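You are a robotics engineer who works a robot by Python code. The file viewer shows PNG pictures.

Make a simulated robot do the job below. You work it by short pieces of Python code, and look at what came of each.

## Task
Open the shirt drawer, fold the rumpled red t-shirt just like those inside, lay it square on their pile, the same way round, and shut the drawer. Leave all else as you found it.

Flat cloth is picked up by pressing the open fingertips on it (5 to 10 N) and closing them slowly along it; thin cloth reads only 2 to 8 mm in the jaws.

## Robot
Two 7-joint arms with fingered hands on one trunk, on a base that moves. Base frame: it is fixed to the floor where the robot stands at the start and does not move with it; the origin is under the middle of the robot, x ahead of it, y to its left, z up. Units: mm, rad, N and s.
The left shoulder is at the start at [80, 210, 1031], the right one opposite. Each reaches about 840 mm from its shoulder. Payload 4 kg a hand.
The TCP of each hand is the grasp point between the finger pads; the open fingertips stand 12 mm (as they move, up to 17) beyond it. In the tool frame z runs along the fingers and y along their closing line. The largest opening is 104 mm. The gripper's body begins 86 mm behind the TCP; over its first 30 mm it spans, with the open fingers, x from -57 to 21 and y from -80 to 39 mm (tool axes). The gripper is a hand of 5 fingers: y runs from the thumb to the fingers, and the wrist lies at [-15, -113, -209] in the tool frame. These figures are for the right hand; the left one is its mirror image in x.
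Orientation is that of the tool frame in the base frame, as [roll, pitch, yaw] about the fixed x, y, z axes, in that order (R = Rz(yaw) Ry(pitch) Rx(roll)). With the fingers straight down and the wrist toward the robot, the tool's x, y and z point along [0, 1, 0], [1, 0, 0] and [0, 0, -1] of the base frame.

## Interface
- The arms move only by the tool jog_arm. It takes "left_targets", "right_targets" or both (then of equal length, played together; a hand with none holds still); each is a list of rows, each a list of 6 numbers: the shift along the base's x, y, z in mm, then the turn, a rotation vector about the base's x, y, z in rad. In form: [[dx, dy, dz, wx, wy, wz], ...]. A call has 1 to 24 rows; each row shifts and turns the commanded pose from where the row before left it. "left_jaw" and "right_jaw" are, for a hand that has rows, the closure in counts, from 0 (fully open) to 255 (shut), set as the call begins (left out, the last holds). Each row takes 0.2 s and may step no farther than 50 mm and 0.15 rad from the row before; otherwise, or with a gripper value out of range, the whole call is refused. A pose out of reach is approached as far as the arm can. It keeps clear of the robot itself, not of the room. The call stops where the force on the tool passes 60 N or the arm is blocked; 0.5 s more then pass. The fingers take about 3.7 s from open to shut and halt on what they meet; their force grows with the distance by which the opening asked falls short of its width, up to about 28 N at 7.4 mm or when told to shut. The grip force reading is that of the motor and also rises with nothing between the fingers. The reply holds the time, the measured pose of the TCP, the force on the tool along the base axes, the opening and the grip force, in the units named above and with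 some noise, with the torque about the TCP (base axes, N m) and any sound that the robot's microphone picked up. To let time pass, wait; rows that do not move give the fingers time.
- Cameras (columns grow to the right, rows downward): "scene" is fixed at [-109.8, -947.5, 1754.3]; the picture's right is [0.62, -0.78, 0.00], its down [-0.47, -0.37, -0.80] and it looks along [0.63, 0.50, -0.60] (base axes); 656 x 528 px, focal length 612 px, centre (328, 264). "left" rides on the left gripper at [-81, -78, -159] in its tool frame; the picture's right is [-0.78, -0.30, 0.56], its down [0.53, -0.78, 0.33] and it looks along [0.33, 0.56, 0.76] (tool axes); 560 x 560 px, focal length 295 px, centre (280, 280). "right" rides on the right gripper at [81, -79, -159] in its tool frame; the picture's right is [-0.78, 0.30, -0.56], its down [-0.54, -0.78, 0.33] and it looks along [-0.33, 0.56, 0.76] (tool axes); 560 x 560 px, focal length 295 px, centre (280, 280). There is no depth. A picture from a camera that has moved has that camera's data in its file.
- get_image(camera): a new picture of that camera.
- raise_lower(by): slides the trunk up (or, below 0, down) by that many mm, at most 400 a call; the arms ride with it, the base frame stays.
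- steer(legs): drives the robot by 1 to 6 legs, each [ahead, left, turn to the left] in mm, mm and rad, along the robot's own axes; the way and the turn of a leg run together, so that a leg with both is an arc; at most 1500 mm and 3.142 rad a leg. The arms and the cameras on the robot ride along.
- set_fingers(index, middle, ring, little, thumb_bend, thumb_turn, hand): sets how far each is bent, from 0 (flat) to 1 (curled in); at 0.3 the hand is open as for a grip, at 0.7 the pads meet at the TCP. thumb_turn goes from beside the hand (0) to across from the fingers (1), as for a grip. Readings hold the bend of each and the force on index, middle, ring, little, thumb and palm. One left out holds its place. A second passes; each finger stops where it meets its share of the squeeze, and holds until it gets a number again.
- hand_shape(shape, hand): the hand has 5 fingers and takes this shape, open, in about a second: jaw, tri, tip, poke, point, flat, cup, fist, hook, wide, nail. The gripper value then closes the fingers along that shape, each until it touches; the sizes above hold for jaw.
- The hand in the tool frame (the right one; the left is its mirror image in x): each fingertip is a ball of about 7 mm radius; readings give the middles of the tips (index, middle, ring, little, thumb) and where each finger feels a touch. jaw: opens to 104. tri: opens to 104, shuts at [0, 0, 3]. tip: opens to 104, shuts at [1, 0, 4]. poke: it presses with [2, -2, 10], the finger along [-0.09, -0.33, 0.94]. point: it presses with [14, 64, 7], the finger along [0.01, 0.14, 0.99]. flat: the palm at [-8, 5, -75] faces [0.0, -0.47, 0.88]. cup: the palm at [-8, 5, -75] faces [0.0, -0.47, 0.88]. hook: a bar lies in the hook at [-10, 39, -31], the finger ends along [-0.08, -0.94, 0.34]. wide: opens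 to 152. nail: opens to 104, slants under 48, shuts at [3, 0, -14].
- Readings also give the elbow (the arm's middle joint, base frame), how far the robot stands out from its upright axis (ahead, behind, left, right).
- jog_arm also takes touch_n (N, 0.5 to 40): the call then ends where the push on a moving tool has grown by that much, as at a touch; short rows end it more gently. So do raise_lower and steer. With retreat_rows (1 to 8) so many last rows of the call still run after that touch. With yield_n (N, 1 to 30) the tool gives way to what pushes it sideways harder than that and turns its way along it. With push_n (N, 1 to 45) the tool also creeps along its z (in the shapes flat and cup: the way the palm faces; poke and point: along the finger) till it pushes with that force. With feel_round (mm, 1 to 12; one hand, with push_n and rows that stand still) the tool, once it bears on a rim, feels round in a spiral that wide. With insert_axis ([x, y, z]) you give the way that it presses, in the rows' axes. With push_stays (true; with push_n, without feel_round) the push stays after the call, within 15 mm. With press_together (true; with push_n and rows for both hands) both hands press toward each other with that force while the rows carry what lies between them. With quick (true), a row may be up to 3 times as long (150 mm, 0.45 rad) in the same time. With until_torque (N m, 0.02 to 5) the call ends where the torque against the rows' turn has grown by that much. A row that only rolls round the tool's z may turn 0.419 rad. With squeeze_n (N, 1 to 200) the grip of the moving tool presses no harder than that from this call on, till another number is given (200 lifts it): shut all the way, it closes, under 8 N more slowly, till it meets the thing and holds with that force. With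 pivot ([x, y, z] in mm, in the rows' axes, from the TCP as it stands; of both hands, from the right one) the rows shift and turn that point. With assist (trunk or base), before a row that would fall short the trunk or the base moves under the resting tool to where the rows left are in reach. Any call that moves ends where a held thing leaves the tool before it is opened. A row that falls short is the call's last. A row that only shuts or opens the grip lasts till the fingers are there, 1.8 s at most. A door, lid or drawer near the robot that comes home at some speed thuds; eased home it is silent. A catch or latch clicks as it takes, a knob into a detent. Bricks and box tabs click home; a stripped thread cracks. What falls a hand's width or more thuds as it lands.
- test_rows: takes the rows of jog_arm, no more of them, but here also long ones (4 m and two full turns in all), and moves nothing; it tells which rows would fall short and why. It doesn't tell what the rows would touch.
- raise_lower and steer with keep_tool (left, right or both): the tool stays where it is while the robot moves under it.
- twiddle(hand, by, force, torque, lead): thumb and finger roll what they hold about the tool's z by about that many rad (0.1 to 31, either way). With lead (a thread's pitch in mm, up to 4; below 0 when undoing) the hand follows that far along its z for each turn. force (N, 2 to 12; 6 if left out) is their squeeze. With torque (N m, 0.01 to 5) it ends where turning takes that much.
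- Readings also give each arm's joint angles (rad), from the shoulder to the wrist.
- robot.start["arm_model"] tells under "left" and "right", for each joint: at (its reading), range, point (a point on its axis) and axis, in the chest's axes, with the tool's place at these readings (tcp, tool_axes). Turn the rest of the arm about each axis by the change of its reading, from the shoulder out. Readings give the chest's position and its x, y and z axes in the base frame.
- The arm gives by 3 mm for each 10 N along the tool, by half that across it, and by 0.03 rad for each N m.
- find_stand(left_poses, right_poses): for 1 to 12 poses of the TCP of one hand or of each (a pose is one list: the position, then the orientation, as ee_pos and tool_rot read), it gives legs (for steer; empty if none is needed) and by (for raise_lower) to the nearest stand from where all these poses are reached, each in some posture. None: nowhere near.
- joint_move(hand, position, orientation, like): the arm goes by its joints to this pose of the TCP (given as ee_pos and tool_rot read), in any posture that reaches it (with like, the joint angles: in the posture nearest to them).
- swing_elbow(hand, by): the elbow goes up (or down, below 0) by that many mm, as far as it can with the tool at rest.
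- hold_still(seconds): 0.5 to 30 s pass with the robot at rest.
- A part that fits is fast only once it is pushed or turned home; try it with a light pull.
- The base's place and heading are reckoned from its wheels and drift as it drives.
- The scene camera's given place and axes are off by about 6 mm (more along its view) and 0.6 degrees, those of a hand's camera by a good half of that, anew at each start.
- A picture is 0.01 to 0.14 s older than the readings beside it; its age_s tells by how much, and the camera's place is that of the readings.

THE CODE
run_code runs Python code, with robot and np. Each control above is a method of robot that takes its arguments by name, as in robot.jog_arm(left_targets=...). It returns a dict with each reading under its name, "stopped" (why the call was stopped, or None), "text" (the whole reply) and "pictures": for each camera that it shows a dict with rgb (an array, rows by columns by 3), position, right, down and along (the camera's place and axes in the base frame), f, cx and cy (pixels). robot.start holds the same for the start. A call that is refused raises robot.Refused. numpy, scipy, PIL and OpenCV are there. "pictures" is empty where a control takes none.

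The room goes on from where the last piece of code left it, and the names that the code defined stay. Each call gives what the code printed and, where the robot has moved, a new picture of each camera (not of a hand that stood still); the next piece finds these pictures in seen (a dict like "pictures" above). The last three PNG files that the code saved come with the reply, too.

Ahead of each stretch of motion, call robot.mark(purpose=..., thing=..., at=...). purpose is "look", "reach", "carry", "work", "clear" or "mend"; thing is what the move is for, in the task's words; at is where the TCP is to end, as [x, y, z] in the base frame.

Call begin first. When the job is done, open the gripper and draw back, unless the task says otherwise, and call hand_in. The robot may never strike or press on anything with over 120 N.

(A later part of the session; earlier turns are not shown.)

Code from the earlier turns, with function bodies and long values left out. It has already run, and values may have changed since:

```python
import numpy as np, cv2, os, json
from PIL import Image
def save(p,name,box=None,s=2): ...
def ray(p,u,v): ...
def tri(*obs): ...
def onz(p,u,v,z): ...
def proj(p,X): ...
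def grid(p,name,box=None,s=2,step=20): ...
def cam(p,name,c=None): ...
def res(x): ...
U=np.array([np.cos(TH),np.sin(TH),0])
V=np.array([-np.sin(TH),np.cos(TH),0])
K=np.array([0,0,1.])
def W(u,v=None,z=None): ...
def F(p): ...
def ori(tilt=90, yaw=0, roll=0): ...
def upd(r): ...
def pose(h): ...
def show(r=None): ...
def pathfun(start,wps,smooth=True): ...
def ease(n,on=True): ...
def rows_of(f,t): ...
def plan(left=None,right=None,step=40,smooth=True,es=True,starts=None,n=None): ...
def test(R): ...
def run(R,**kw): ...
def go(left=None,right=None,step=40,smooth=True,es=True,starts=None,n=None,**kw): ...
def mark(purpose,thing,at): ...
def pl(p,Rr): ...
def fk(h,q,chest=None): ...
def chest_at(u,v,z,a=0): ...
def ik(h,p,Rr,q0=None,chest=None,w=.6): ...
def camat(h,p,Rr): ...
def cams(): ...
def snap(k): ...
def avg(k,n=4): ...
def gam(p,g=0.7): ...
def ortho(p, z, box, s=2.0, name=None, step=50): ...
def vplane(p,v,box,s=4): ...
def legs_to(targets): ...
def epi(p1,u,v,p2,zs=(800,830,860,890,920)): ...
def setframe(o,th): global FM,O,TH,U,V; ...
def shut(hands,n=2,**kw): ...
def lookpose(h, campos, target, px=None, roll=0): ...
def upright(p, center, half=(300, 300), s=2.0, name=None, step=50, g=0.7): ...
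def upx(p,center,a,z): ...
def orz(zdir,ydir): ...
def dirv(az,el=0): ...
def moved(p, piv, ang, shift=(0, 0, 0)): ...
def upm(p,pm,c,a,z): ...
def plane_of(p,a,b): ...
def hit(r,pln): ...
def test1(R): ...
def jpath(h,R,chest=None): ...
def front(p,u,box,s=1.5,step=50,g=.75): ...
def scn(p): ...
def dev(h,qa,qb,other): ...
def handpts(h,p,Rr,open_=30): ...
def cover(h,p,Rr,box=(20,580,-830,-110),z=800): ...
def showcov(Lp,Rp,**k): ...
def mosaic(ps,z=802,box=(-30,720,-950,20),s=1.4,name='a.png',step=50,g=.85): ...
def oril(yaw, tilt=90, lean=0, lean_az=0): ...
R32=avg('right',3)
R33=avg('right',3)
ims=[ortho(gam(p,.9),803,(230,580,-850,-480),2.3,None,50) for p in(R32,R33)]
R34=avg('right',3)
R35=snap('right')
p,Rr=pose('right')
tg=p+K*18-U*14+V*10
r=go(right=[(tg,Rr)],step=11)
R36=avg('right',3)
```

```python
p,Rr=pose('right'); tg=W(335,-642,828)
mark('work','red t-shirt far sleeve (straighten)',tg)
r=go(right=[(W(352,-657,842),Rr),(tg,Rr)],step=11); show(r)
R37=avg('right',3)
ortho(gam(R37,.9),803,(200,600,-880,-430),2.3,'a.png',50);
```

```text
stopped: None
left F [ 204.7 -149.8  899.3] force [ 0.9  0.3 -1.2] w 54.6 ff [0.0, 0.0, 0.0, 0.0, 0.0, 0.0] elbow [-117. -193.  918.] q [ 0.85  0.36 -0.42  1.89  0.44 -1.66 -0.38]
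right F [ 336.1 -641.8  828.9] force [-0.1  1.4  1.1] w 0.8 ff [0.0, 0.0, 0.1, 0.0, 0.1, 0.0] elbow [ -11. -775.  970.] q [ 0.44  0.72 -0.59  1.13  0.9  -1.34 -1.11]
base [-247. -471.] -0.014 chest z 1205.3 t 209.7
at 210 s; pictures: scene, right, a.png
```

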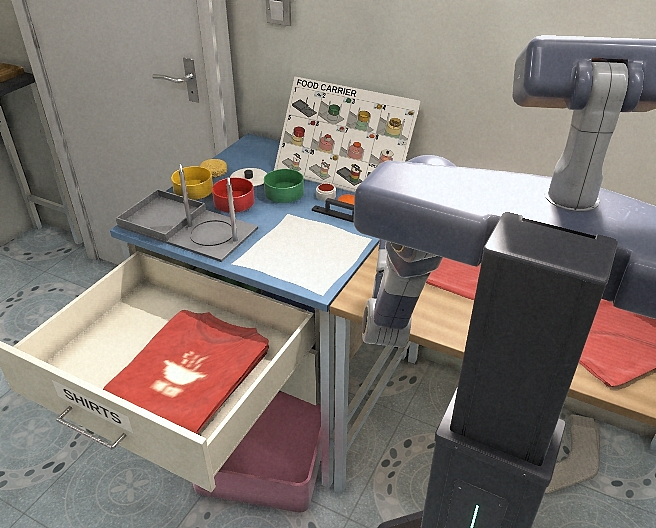

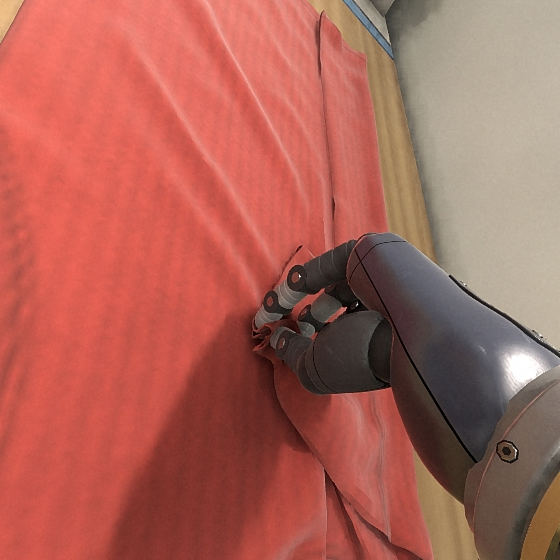

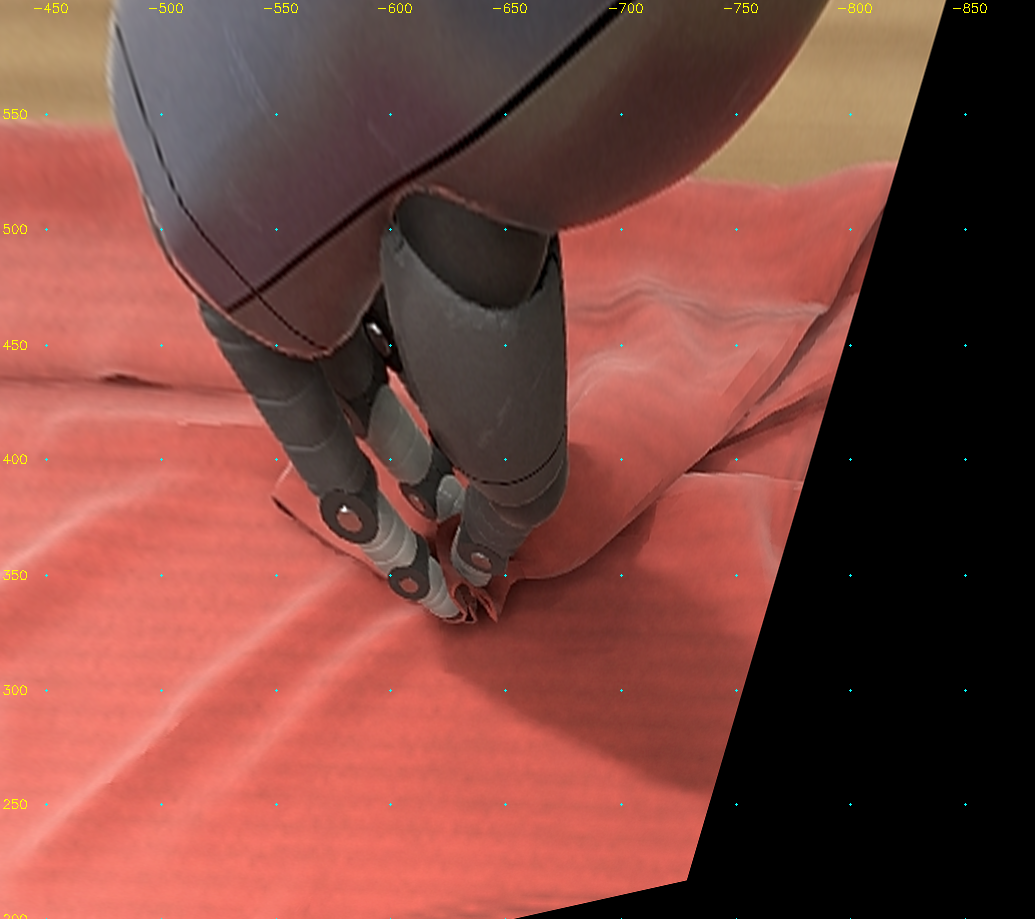

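```python
p,Rr=pose('right')
mark('clear','red t-shirt far sleeve',p+K*40)
r=upd(robot.jog_arm(right_targets=[[0,0,-4,0,0,0],[0,0,-4,0,0,0],[0]*6,[0]*6],right_jaw=150)); show(r)
Rp=(W(215,-700,960),ori(97,18,6))
R=plan(right=[(p+K*35,Rr),Rp],step=30); tt=test1(R); print(tt)
if 'every row' in tt:
    mark('reach','red t-shirt near sleeve',Rp[0]); r=run(R); show(r)
    R38=avg('right',4); L38=avg('left',4)
    mosaic([L38,R38],box=(-20,620,-900,-60),s=1.6);
```

```text
stopped: None
left F [ 204.8 -149.8  899.2] force [ 1.2  0.1 -2.9] w 54.6 ff [0.0, 0.1, 0.0, 0.1, 0.0, 0.0] elbow [-117. -193.  918.] q [ 0.85  0.36 -0.42  1.89  0.44 -1.66 -0.38]
right F [ 335.6 -641.5  820.8] force [-1.   2.4  1.1] w 42.9 ff [0.1, 0.0, 0.1, 0.1, 0.0, 0.1] elbow [ -11. -774.  968.] q [ 0.44  0.72 -0.59  1.11  0.9  -1.33 -1.13]
base [-247. -471.] -0.014 chest z 1205.3 t 211.0
every row is in reach
stopped: None
left F [ 204.7 -149.9  899.3] force [ 0.8 -0.8 -1.7] w 54.6 ff [0.0, 0.0, 0.0, 0.0, 0.1, 0.1] elbow [-117. -193.  918.] q [ 0.85  0.36 -0.42  1.89  0.44 -1.65 -0.38]
right F [ 214.4 -700.6  959.8] force [ 0.   1.3 -0.4] w 43.3 ff [0.0, 0.0, 0.0, 0.0, 0.0, 0.1] elbow [ -53. -786.  950.] q [ 0.63  0.61 -0.5   1.87  0.62 -1.87 -0.09]
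base [-247. -471.] -0.014 chest z 1205.7 t 213.8
at 214 s; pictures: scene, right, a.png
```

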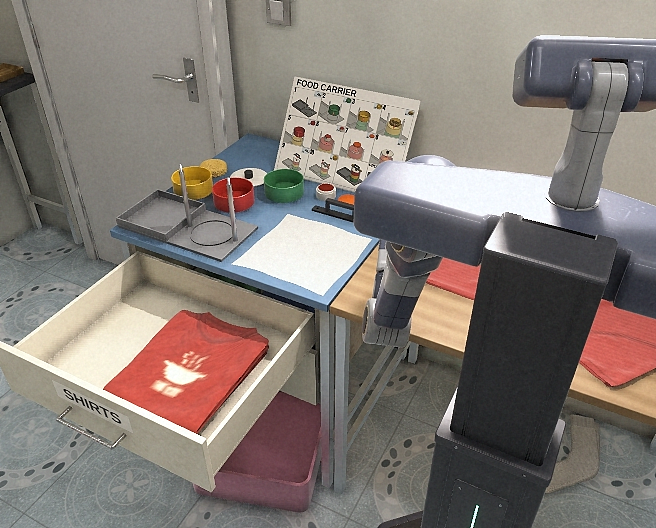

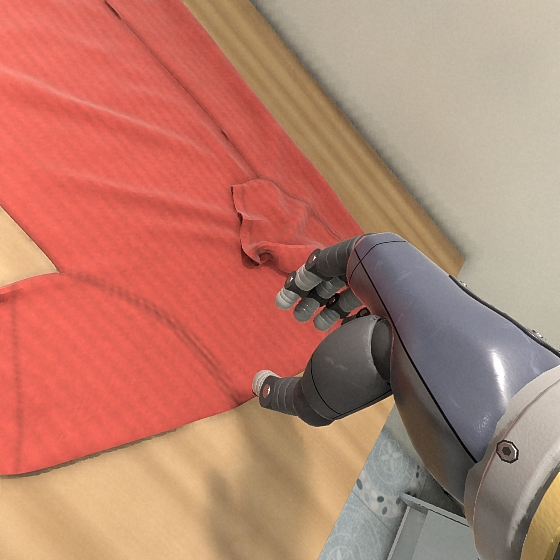

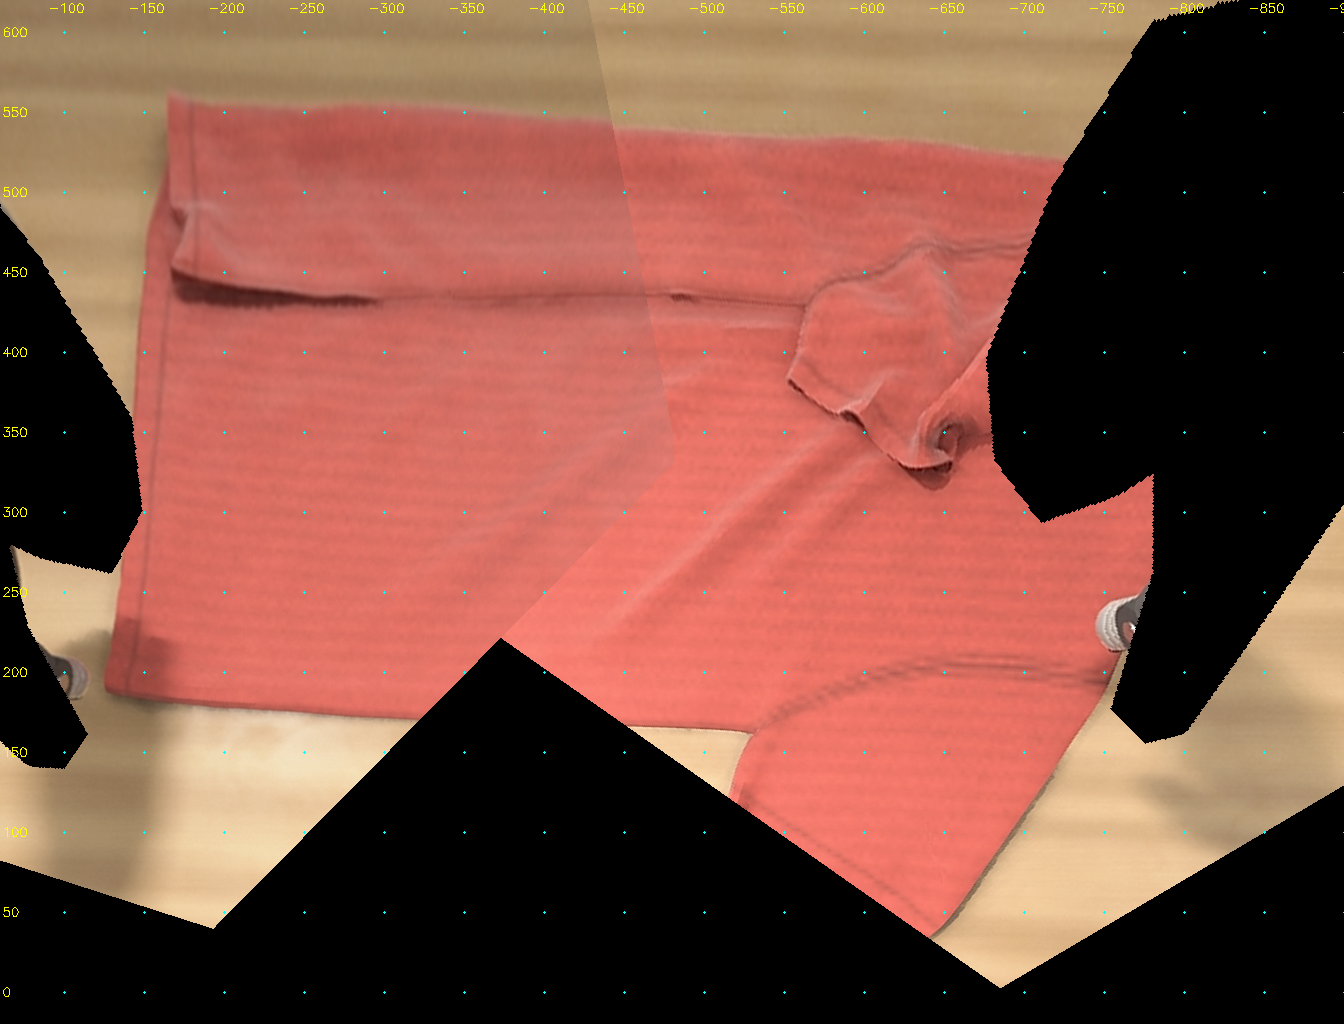

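```python
GL=W(209,-148,819); GR=W(65,-632,819); RLg=ori(90,-5); RRg=ori(90,9)
R=plan(left=[(GL+K*25,RLg),(GL,RLg)],right=[(W(90,-645,880),ori(92,11)),(GR+K*20,RRg),(GR,RRg)],step=30); tt=test1(R); print(tt)
if 'every row' in tt:
    mark('reach','red t-shirt near cuff and hem corner',GR); r=run(R,left_jaw=182,right_jaw=180); show(r)
    R39=snap('right'); L39=snap('left')
    Image.fromarray(np.hstack([ortho(gam(L39,.9),802,(150,300,-230,-80),4,None,20),ortho(gam(R39,.9),802,(0,150,-710,-560),4,None,20)])).save('a.png')
```

```text
every row is in reach
stopped: None
left F [ 208.8 -147.2  818.7] force [-0.2  0.4 -1.1] w 27.3 ff [0.0, 0.0, 0.0, 0.1, 0.0, 0.0] elbow [-155. -234.  907.] q [ 0.87  0.17 -0.42  1.77  0.38 -1.35 -0.5 ]
right F [  65.4 -631.6  818.7] force [0.4 1.9 0.7] w 30.4 ff [0.0, 0.0, 0.0, 0.0, 0.0, 0.0] elbow [-334. -614.  961.] q [ 0.44 -0.56 -0.38  2.26  0.01 -1.12 -0.35]
base [-247. -471.] -0.014 chest z 1205.3 t 216.6
at 217 s; pictures: scene, right, left, a.png
```

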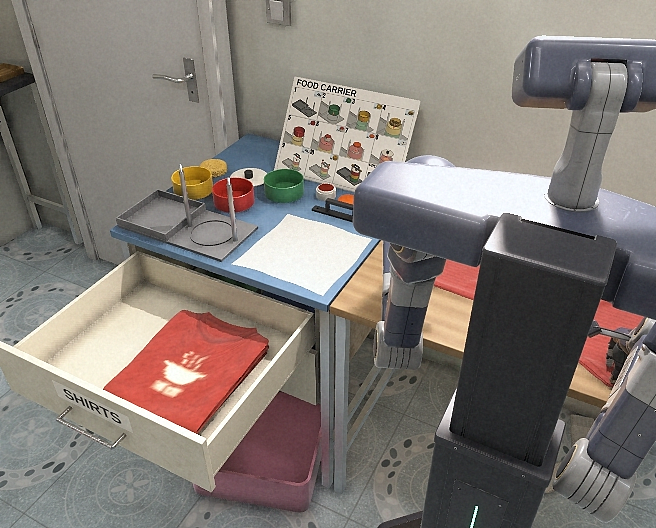

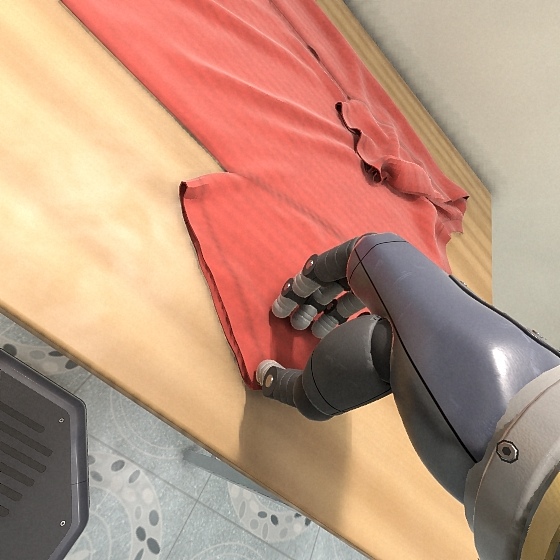

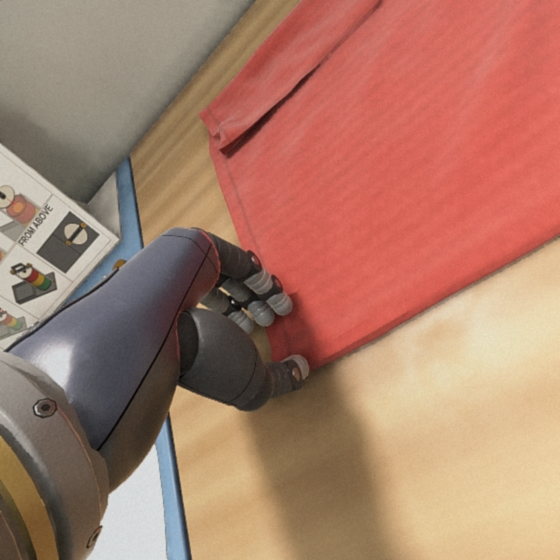

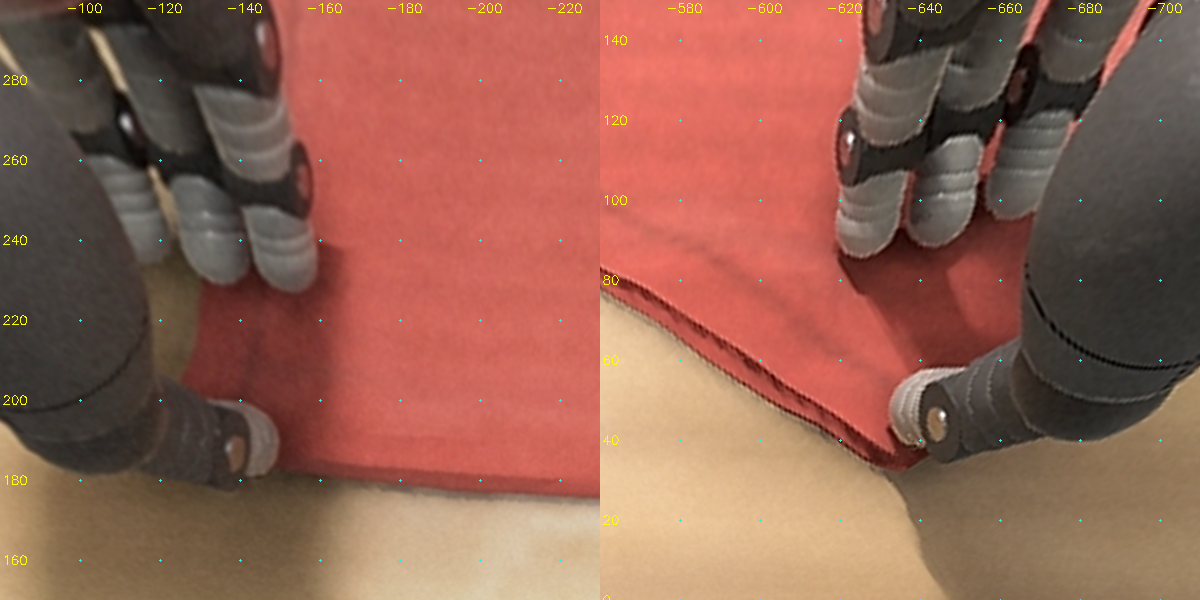

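```python
Z=[[0]*6]
mark('work','red t-shirt (pinch near side)',GR-K*7)
r=upd(robot.jog_arm(left_targets=[[0,0,-4,0,0,0]]+Z*3,right_targets=[[0,0,-4,0,0,0]]+Z*3,push_n=5)); show(r)
r=upd(robot.jog_arm(left_targets=Z*8,right_targets=Z*8,left_jaw=255,right_jaw=255,push_n=5)); show(r); print(r['left_fingertips'],r['right_fingertips'],r['left_finger_force'],r['right_finger_force'])
pL,_=pose('left'); pR,_=pose('right'); print(F(pL),F(pR))
mark('work','red t-shirt (fold near side)',pR+K*45+U*8)
r=go(left=[(pL+K*20+U*4,RLg)],right=[(pR+K*45+U*8,RRg)],step=18); show(r)
```

```text
stopped: None
left F [ 209.4 -147.1  813.1] force [0.5 0.3 5.8] w 32.4 ff [0.0, 0.0, 0.0, 0.1, 0.0, 0.0] elbow [-156. -237.  906.] q [ 0.87  0.16 -0.41  1.76  0.37 -1.32 -0.5 ]
right F [  65.5 -631.6  813.6] force [0.3 1.8 5.7] w 28.9 ff [0.0, 0.1, 0.0, 0.1, 0.1, 0.0] elbow [-335. -613.  962.] q [ 0.44 -0.56 -0.37  2.24  0.02 -1.09 -0.36]
base [-247. -471.] -0.014 chest z 1205.4 t 217.9
stopped: None
left F [ 208.6 -146.9  814.1] force [0.7 1.1 6.6] w 0.0 ff [0.0, 0.0, 0.1, 0.0, 0.1, 0.0] elbow [-156. -237.  906.] q [ 0.87  0.16 -0.41  1.76  0.38 -1.33 -0.5 ]
right F [  64.6 -631.6  813.4] force [0.5 1.6 4.4] w 0.0 ff [0.1, 0.1, 0.0, 0.1, 0.0, 0.1] elbow [-335. -614.  962.] q [ 0.44 -0.56 -0.37  2.24  0.02 -1.09 -0.36]
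base [-247. -471.] -0.014 chest z 1205.5 t 221.6
[[-7.1, 12.4, 5.3], [9.6, -1.3, 0.0], [27.3, 1.7, -0.1], [43.1, 4.1, -11.6], [-4.6, 0.5, 0.0]] [[6.7, 3.5, 5.5], [-11.3, 0.5, 3.2], [-28.0, -0.9, 1.5], [-43.3, 1.9, -11.9], [-1.0, -5.0, 3.1]] 28.2 27.7
[ 208.64990229 -146.85595302  814.1       ] [  64.64933187 -631.56179755  813.4       ]
stopped: None
left F [ 212.4 -147.3  829.8] force [ 1.1 -0.4 -3.8] w 0.0 ff [0.0, 0.1, 0.0, 0.0, 0.0, 0.1] elbow [-149. -228.  908.] q [ 0.86  0.2  -0.41  1.78  0.38 -1.38 -0.47]
right F [  73.7 -632.4  855.7] force [-0.2  1.7 -1.3] w 0.0 ff [0.0, 0.0, 0.0, 0.0, 0.0, 0.0] elbow [-309. -626.  944.] q [ 0.45 -0.45 -0.44  2.34 -0.02 -1.3  -0.28]
base [-247. -471.] -0.014 chest z 1205.4 t 223.4
at 223 s; pictures: scene, right, left
```

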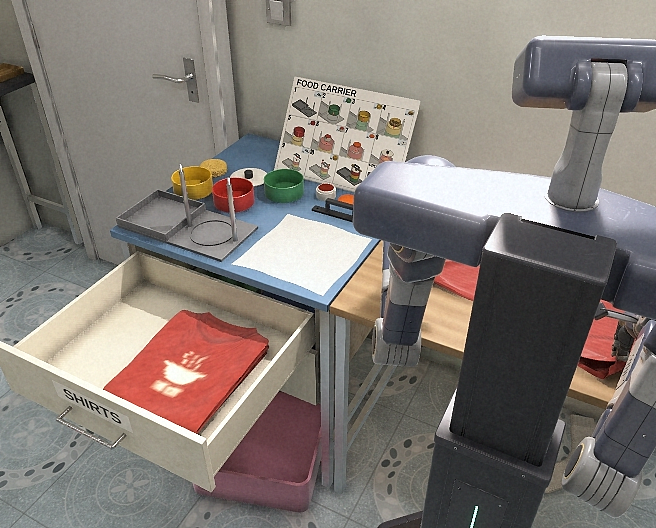

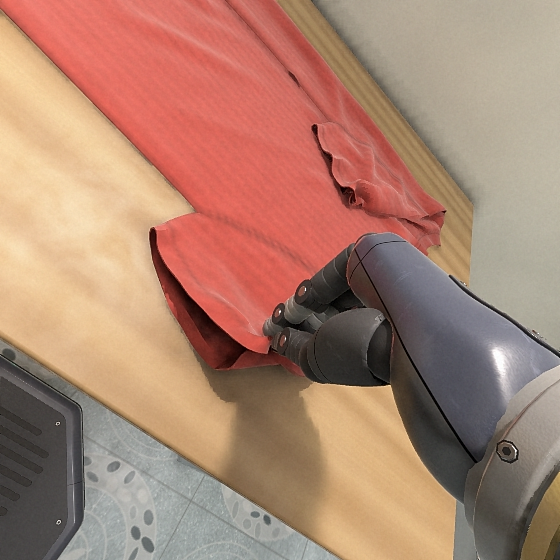

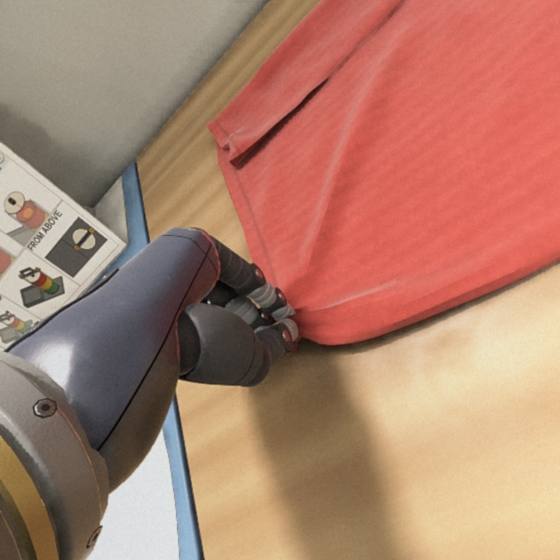

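```python
L40=avg('left',3); R40=avg('right',3)
Image.fromarray(np.hstack([ortho(gam(L40,.9),804,(150,600,-450,-90),2,None,50),ortho(gam(R40,.9),804,(150,600,-880,-420),2,None,50)])).save('a.png')
Image.fromarray(np.hstack([ortho(gam(L39,.9),804,(150,600,-450,-90),2,None,50),ortho(gam(R39,.9),804,(150,600,-880,-420),2,None,50)])).save('b.png')
```

```text
at 223 s; pictures: a.png, b.png
```

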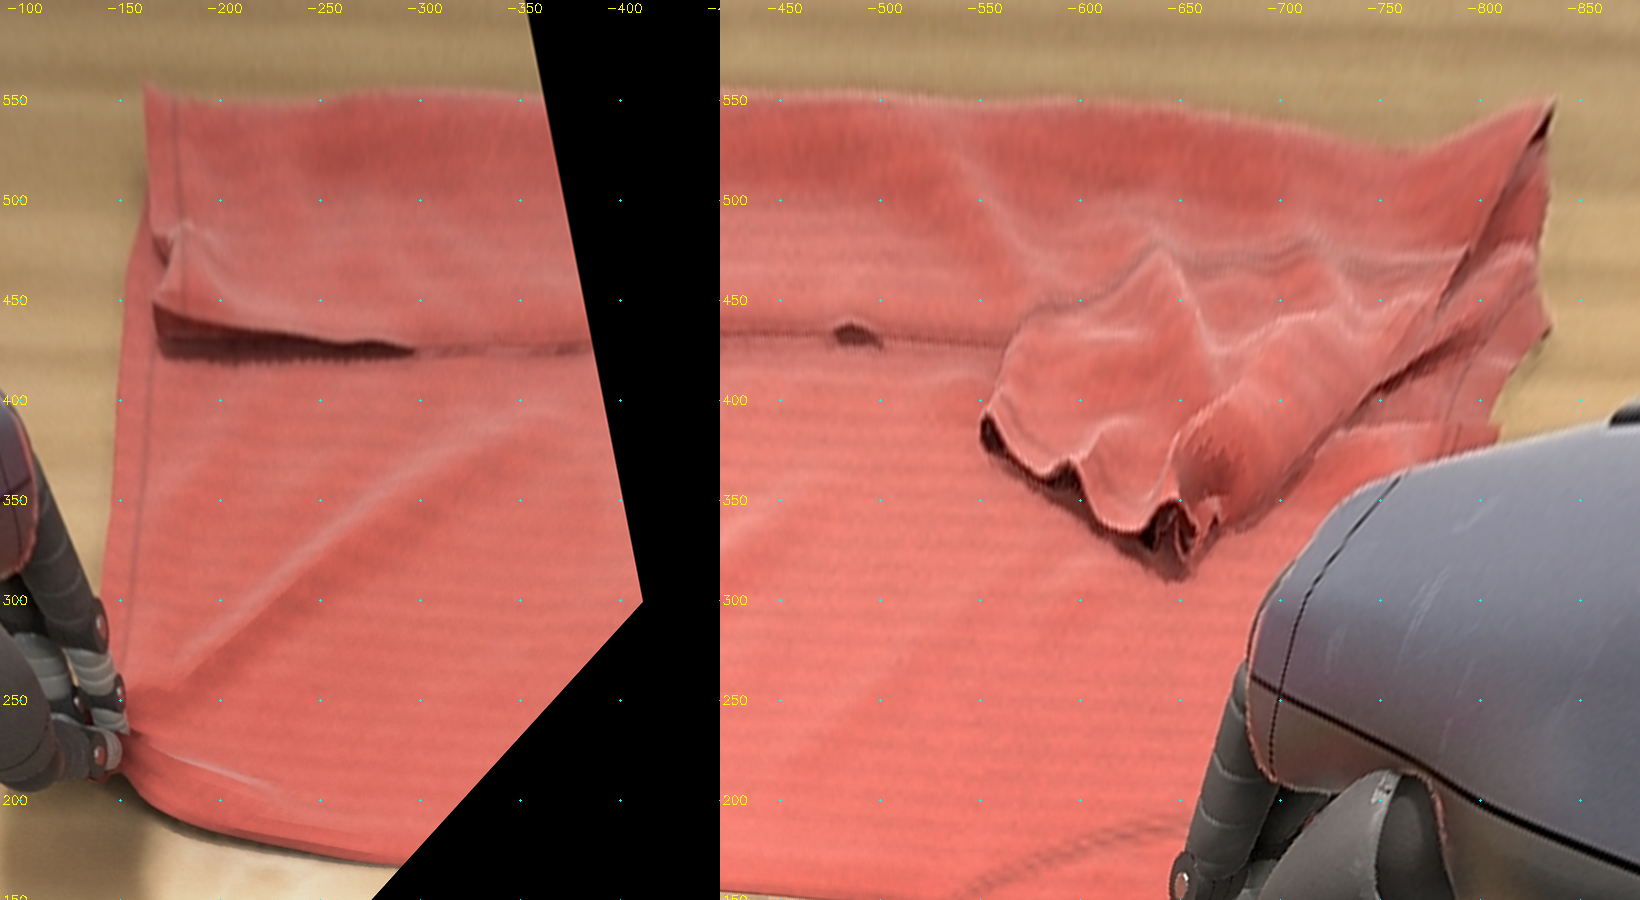

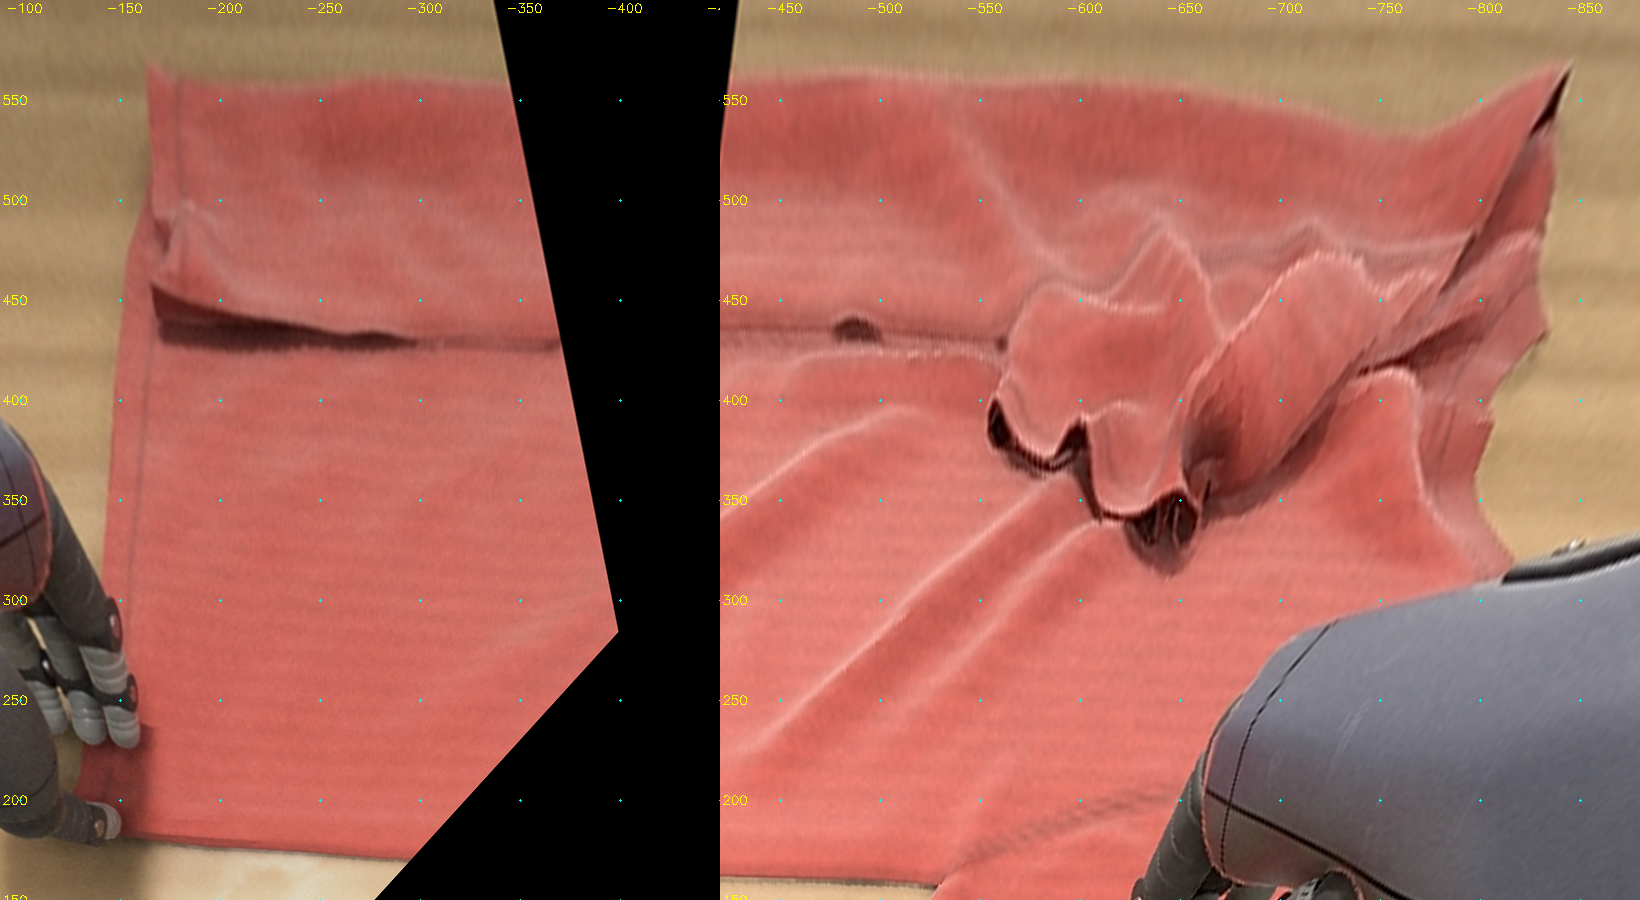

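```python
def arc(p0,p1,top,n=14,th0=0):
    # half-ellipse from p0 to p1 (F), apex height top
    th=np.linspace(th0,np.pi,n); s=(1-np.cos(th))/2; s=(s-s[0])/(1-s[0])
    P=np.array(p0)[None]+(np.array(p1)-p0)[None]*s[:,None]
    base=p1[2]; P[:,2]=base+(top-base)*np.sin(th); P[:,2]+=(p0[2]-P[0,2])*(1-np.linspace(0,1,n))**2
    return P
def rows_pts(h,P,Rend=None):
    p,Rr=pose(h); P=W(P); P[0]=p; n=len(P)-1
    w=((Rend*Rr.inv()).as_rotvec()/n) if Rend is not None else np.zeros(3)
    return np.c_[np.diff(P,axis=0),np.tile(w,(n,1))]
PL=arc(F(pose('left')[0]),[329,-152,822],863,20,.25); PR=arc(F(pose('right')[0]),[433,-649,829],966,20,.25)
R={'left':rows_pts('left',PL,ori(94,-3)),'right':rows_pts('right',PR,ori(92,0))}
print(PL[::3].round(),PR[::3].round()); tt=test1(R); print(tt)
if 'every row' in tt:
    mark('work','red t-shirt (fold near side)',W(PR[-1])); r=run(R); show(r)
    L41=avg('left',3); R41=avg('right',3); S41=scn(avg('scene',3))
    mosaic([L41,R41],z=805,box=(150,620,-900,-60),s=1.6); ortho(S41,804,(100,450,-800,-50),1.6,'b.png',50)
```

```text
[[ 212. -147.  830.]
 [ 225. -148.  847.]
 [ 246. -149.  859.]
 [ 273. -150.  862.]
 [ 298. -151.  858.]
 [ 318. -152.  845.]
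 [ 328. -152.  828.]] [[  74. -632.  856.]
 [ 112. -634.  913.]
 [ 178. -637.  951.]
 [ 259. -641.  964.]
 [ 339. -645.  948.]
 [ 400. -647.  907.]
 [ 431. -649.  850.]]
every row is in reach
stopped: None
left F [ 329.5 -152.7  821.9] force [ 1.7  0.9 -1.5] w 0.0 ff [0.0, 0.0, 0.0, 0.0, 0.1, 0.1] elbow [ -53. -175.  943.] q [ 0.61  0.57 -0.44  1.32  0.36 -1.26 -0.22]
right F [ 432.7 -648.7  828.5] force [ 2.1  2.5 -0.4] w 0.0 ff [0.1, 0.0, 0.0, 0.0, 0.0, 0.1] elbow [  36. -730.  995.] q [ 0.16  0.85 -0.49  0.89  0.23 -1.08  0.23]
base [-247. -471.] -0.014 chest z 1205.7 t 227.8
at 228 s; pictures: scene, right, left, a.png, b.png
```

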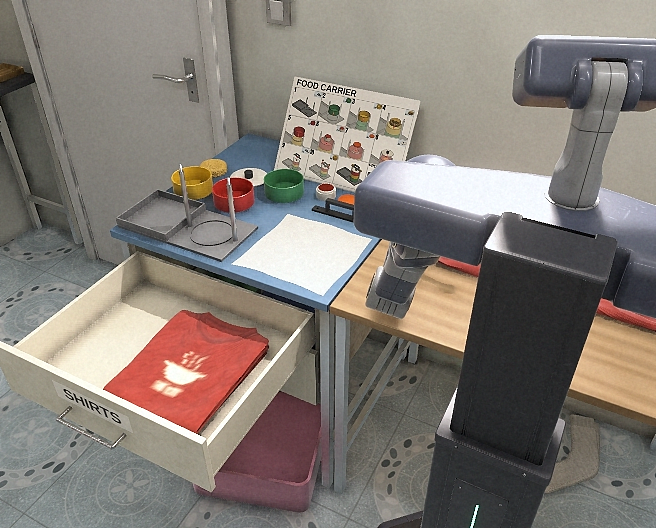

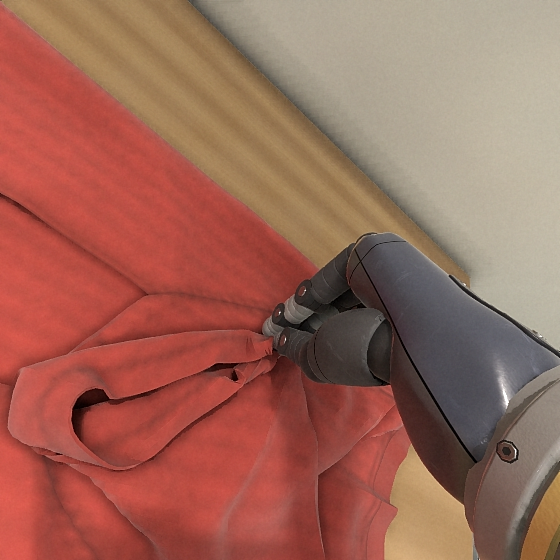

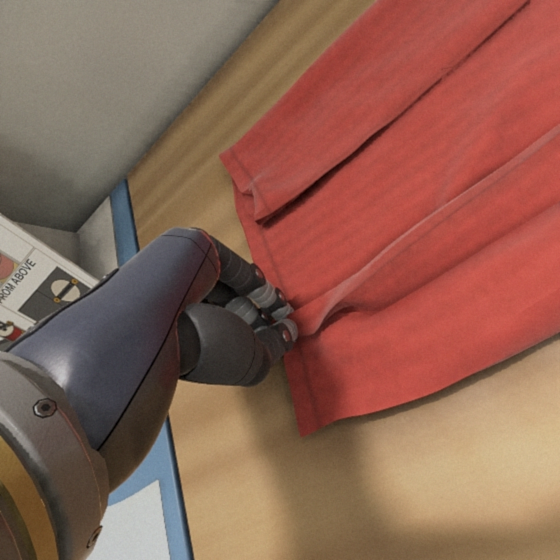

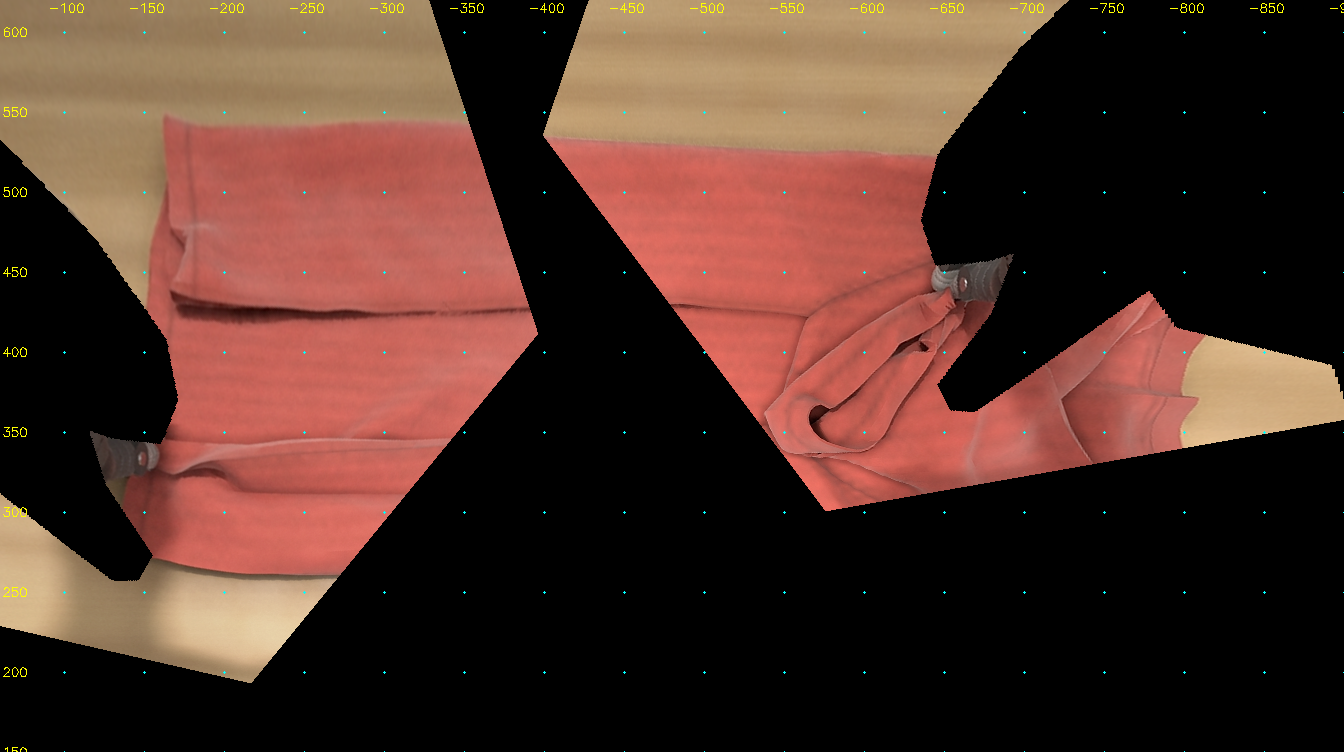

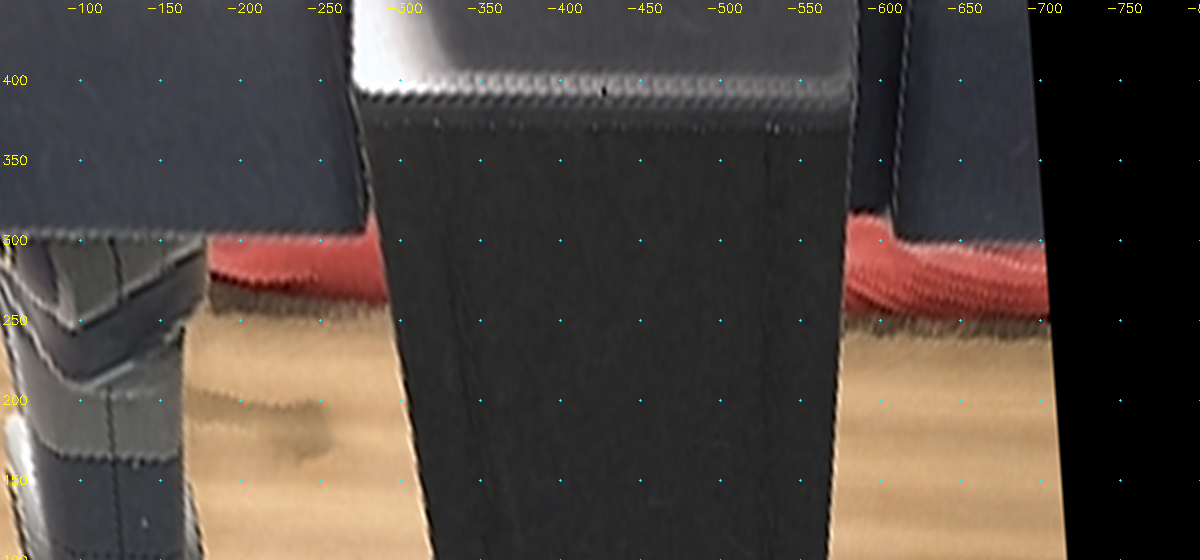

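```python
import inspect
Lp=avg('left'); Rp=avg('right'); Sp=avg('scene')
show()
Image.fromarray(np.hstack([gam(Lp,.85)['rgb'],gam(Rp,.85)['rgb']])).resize((1680,840),Image.LANCZOS).save('a.png')
mosaic([Lp,Rp],804,name='b.png')
Image.fromarray(Sp['rgb']).resize((1312,1056),Image.LANCZOS).save('c.png')
```

```text
left F [ 329.5 -152.7  821.9] force [ 1.7  0.9 -1.5] w 0.0 ff [0.0, 0.0, 0.0, 0.0, 0.1, 0.1] elbow [ -53. -175.  943.] q [ 0.61  0.57 -0.44  1.32  0.36 -1.26 -0.22]
right F [ 432.7 -648.7  828.5] force [ 2.1  2.5 -0.4] w 0.0 ff [0.1, 0.0, 0.0, 0.0, 0.0, 0.1] elbow [  36. -730.  995.] q [ 0.16  0.85 -0.49  0.89  0.23 -1.08  0.23]
base [-247. -471.] -0.014 chest z 1205.7 t 227.8
at 228 s; pictures: a.png, b.png, c.png
```

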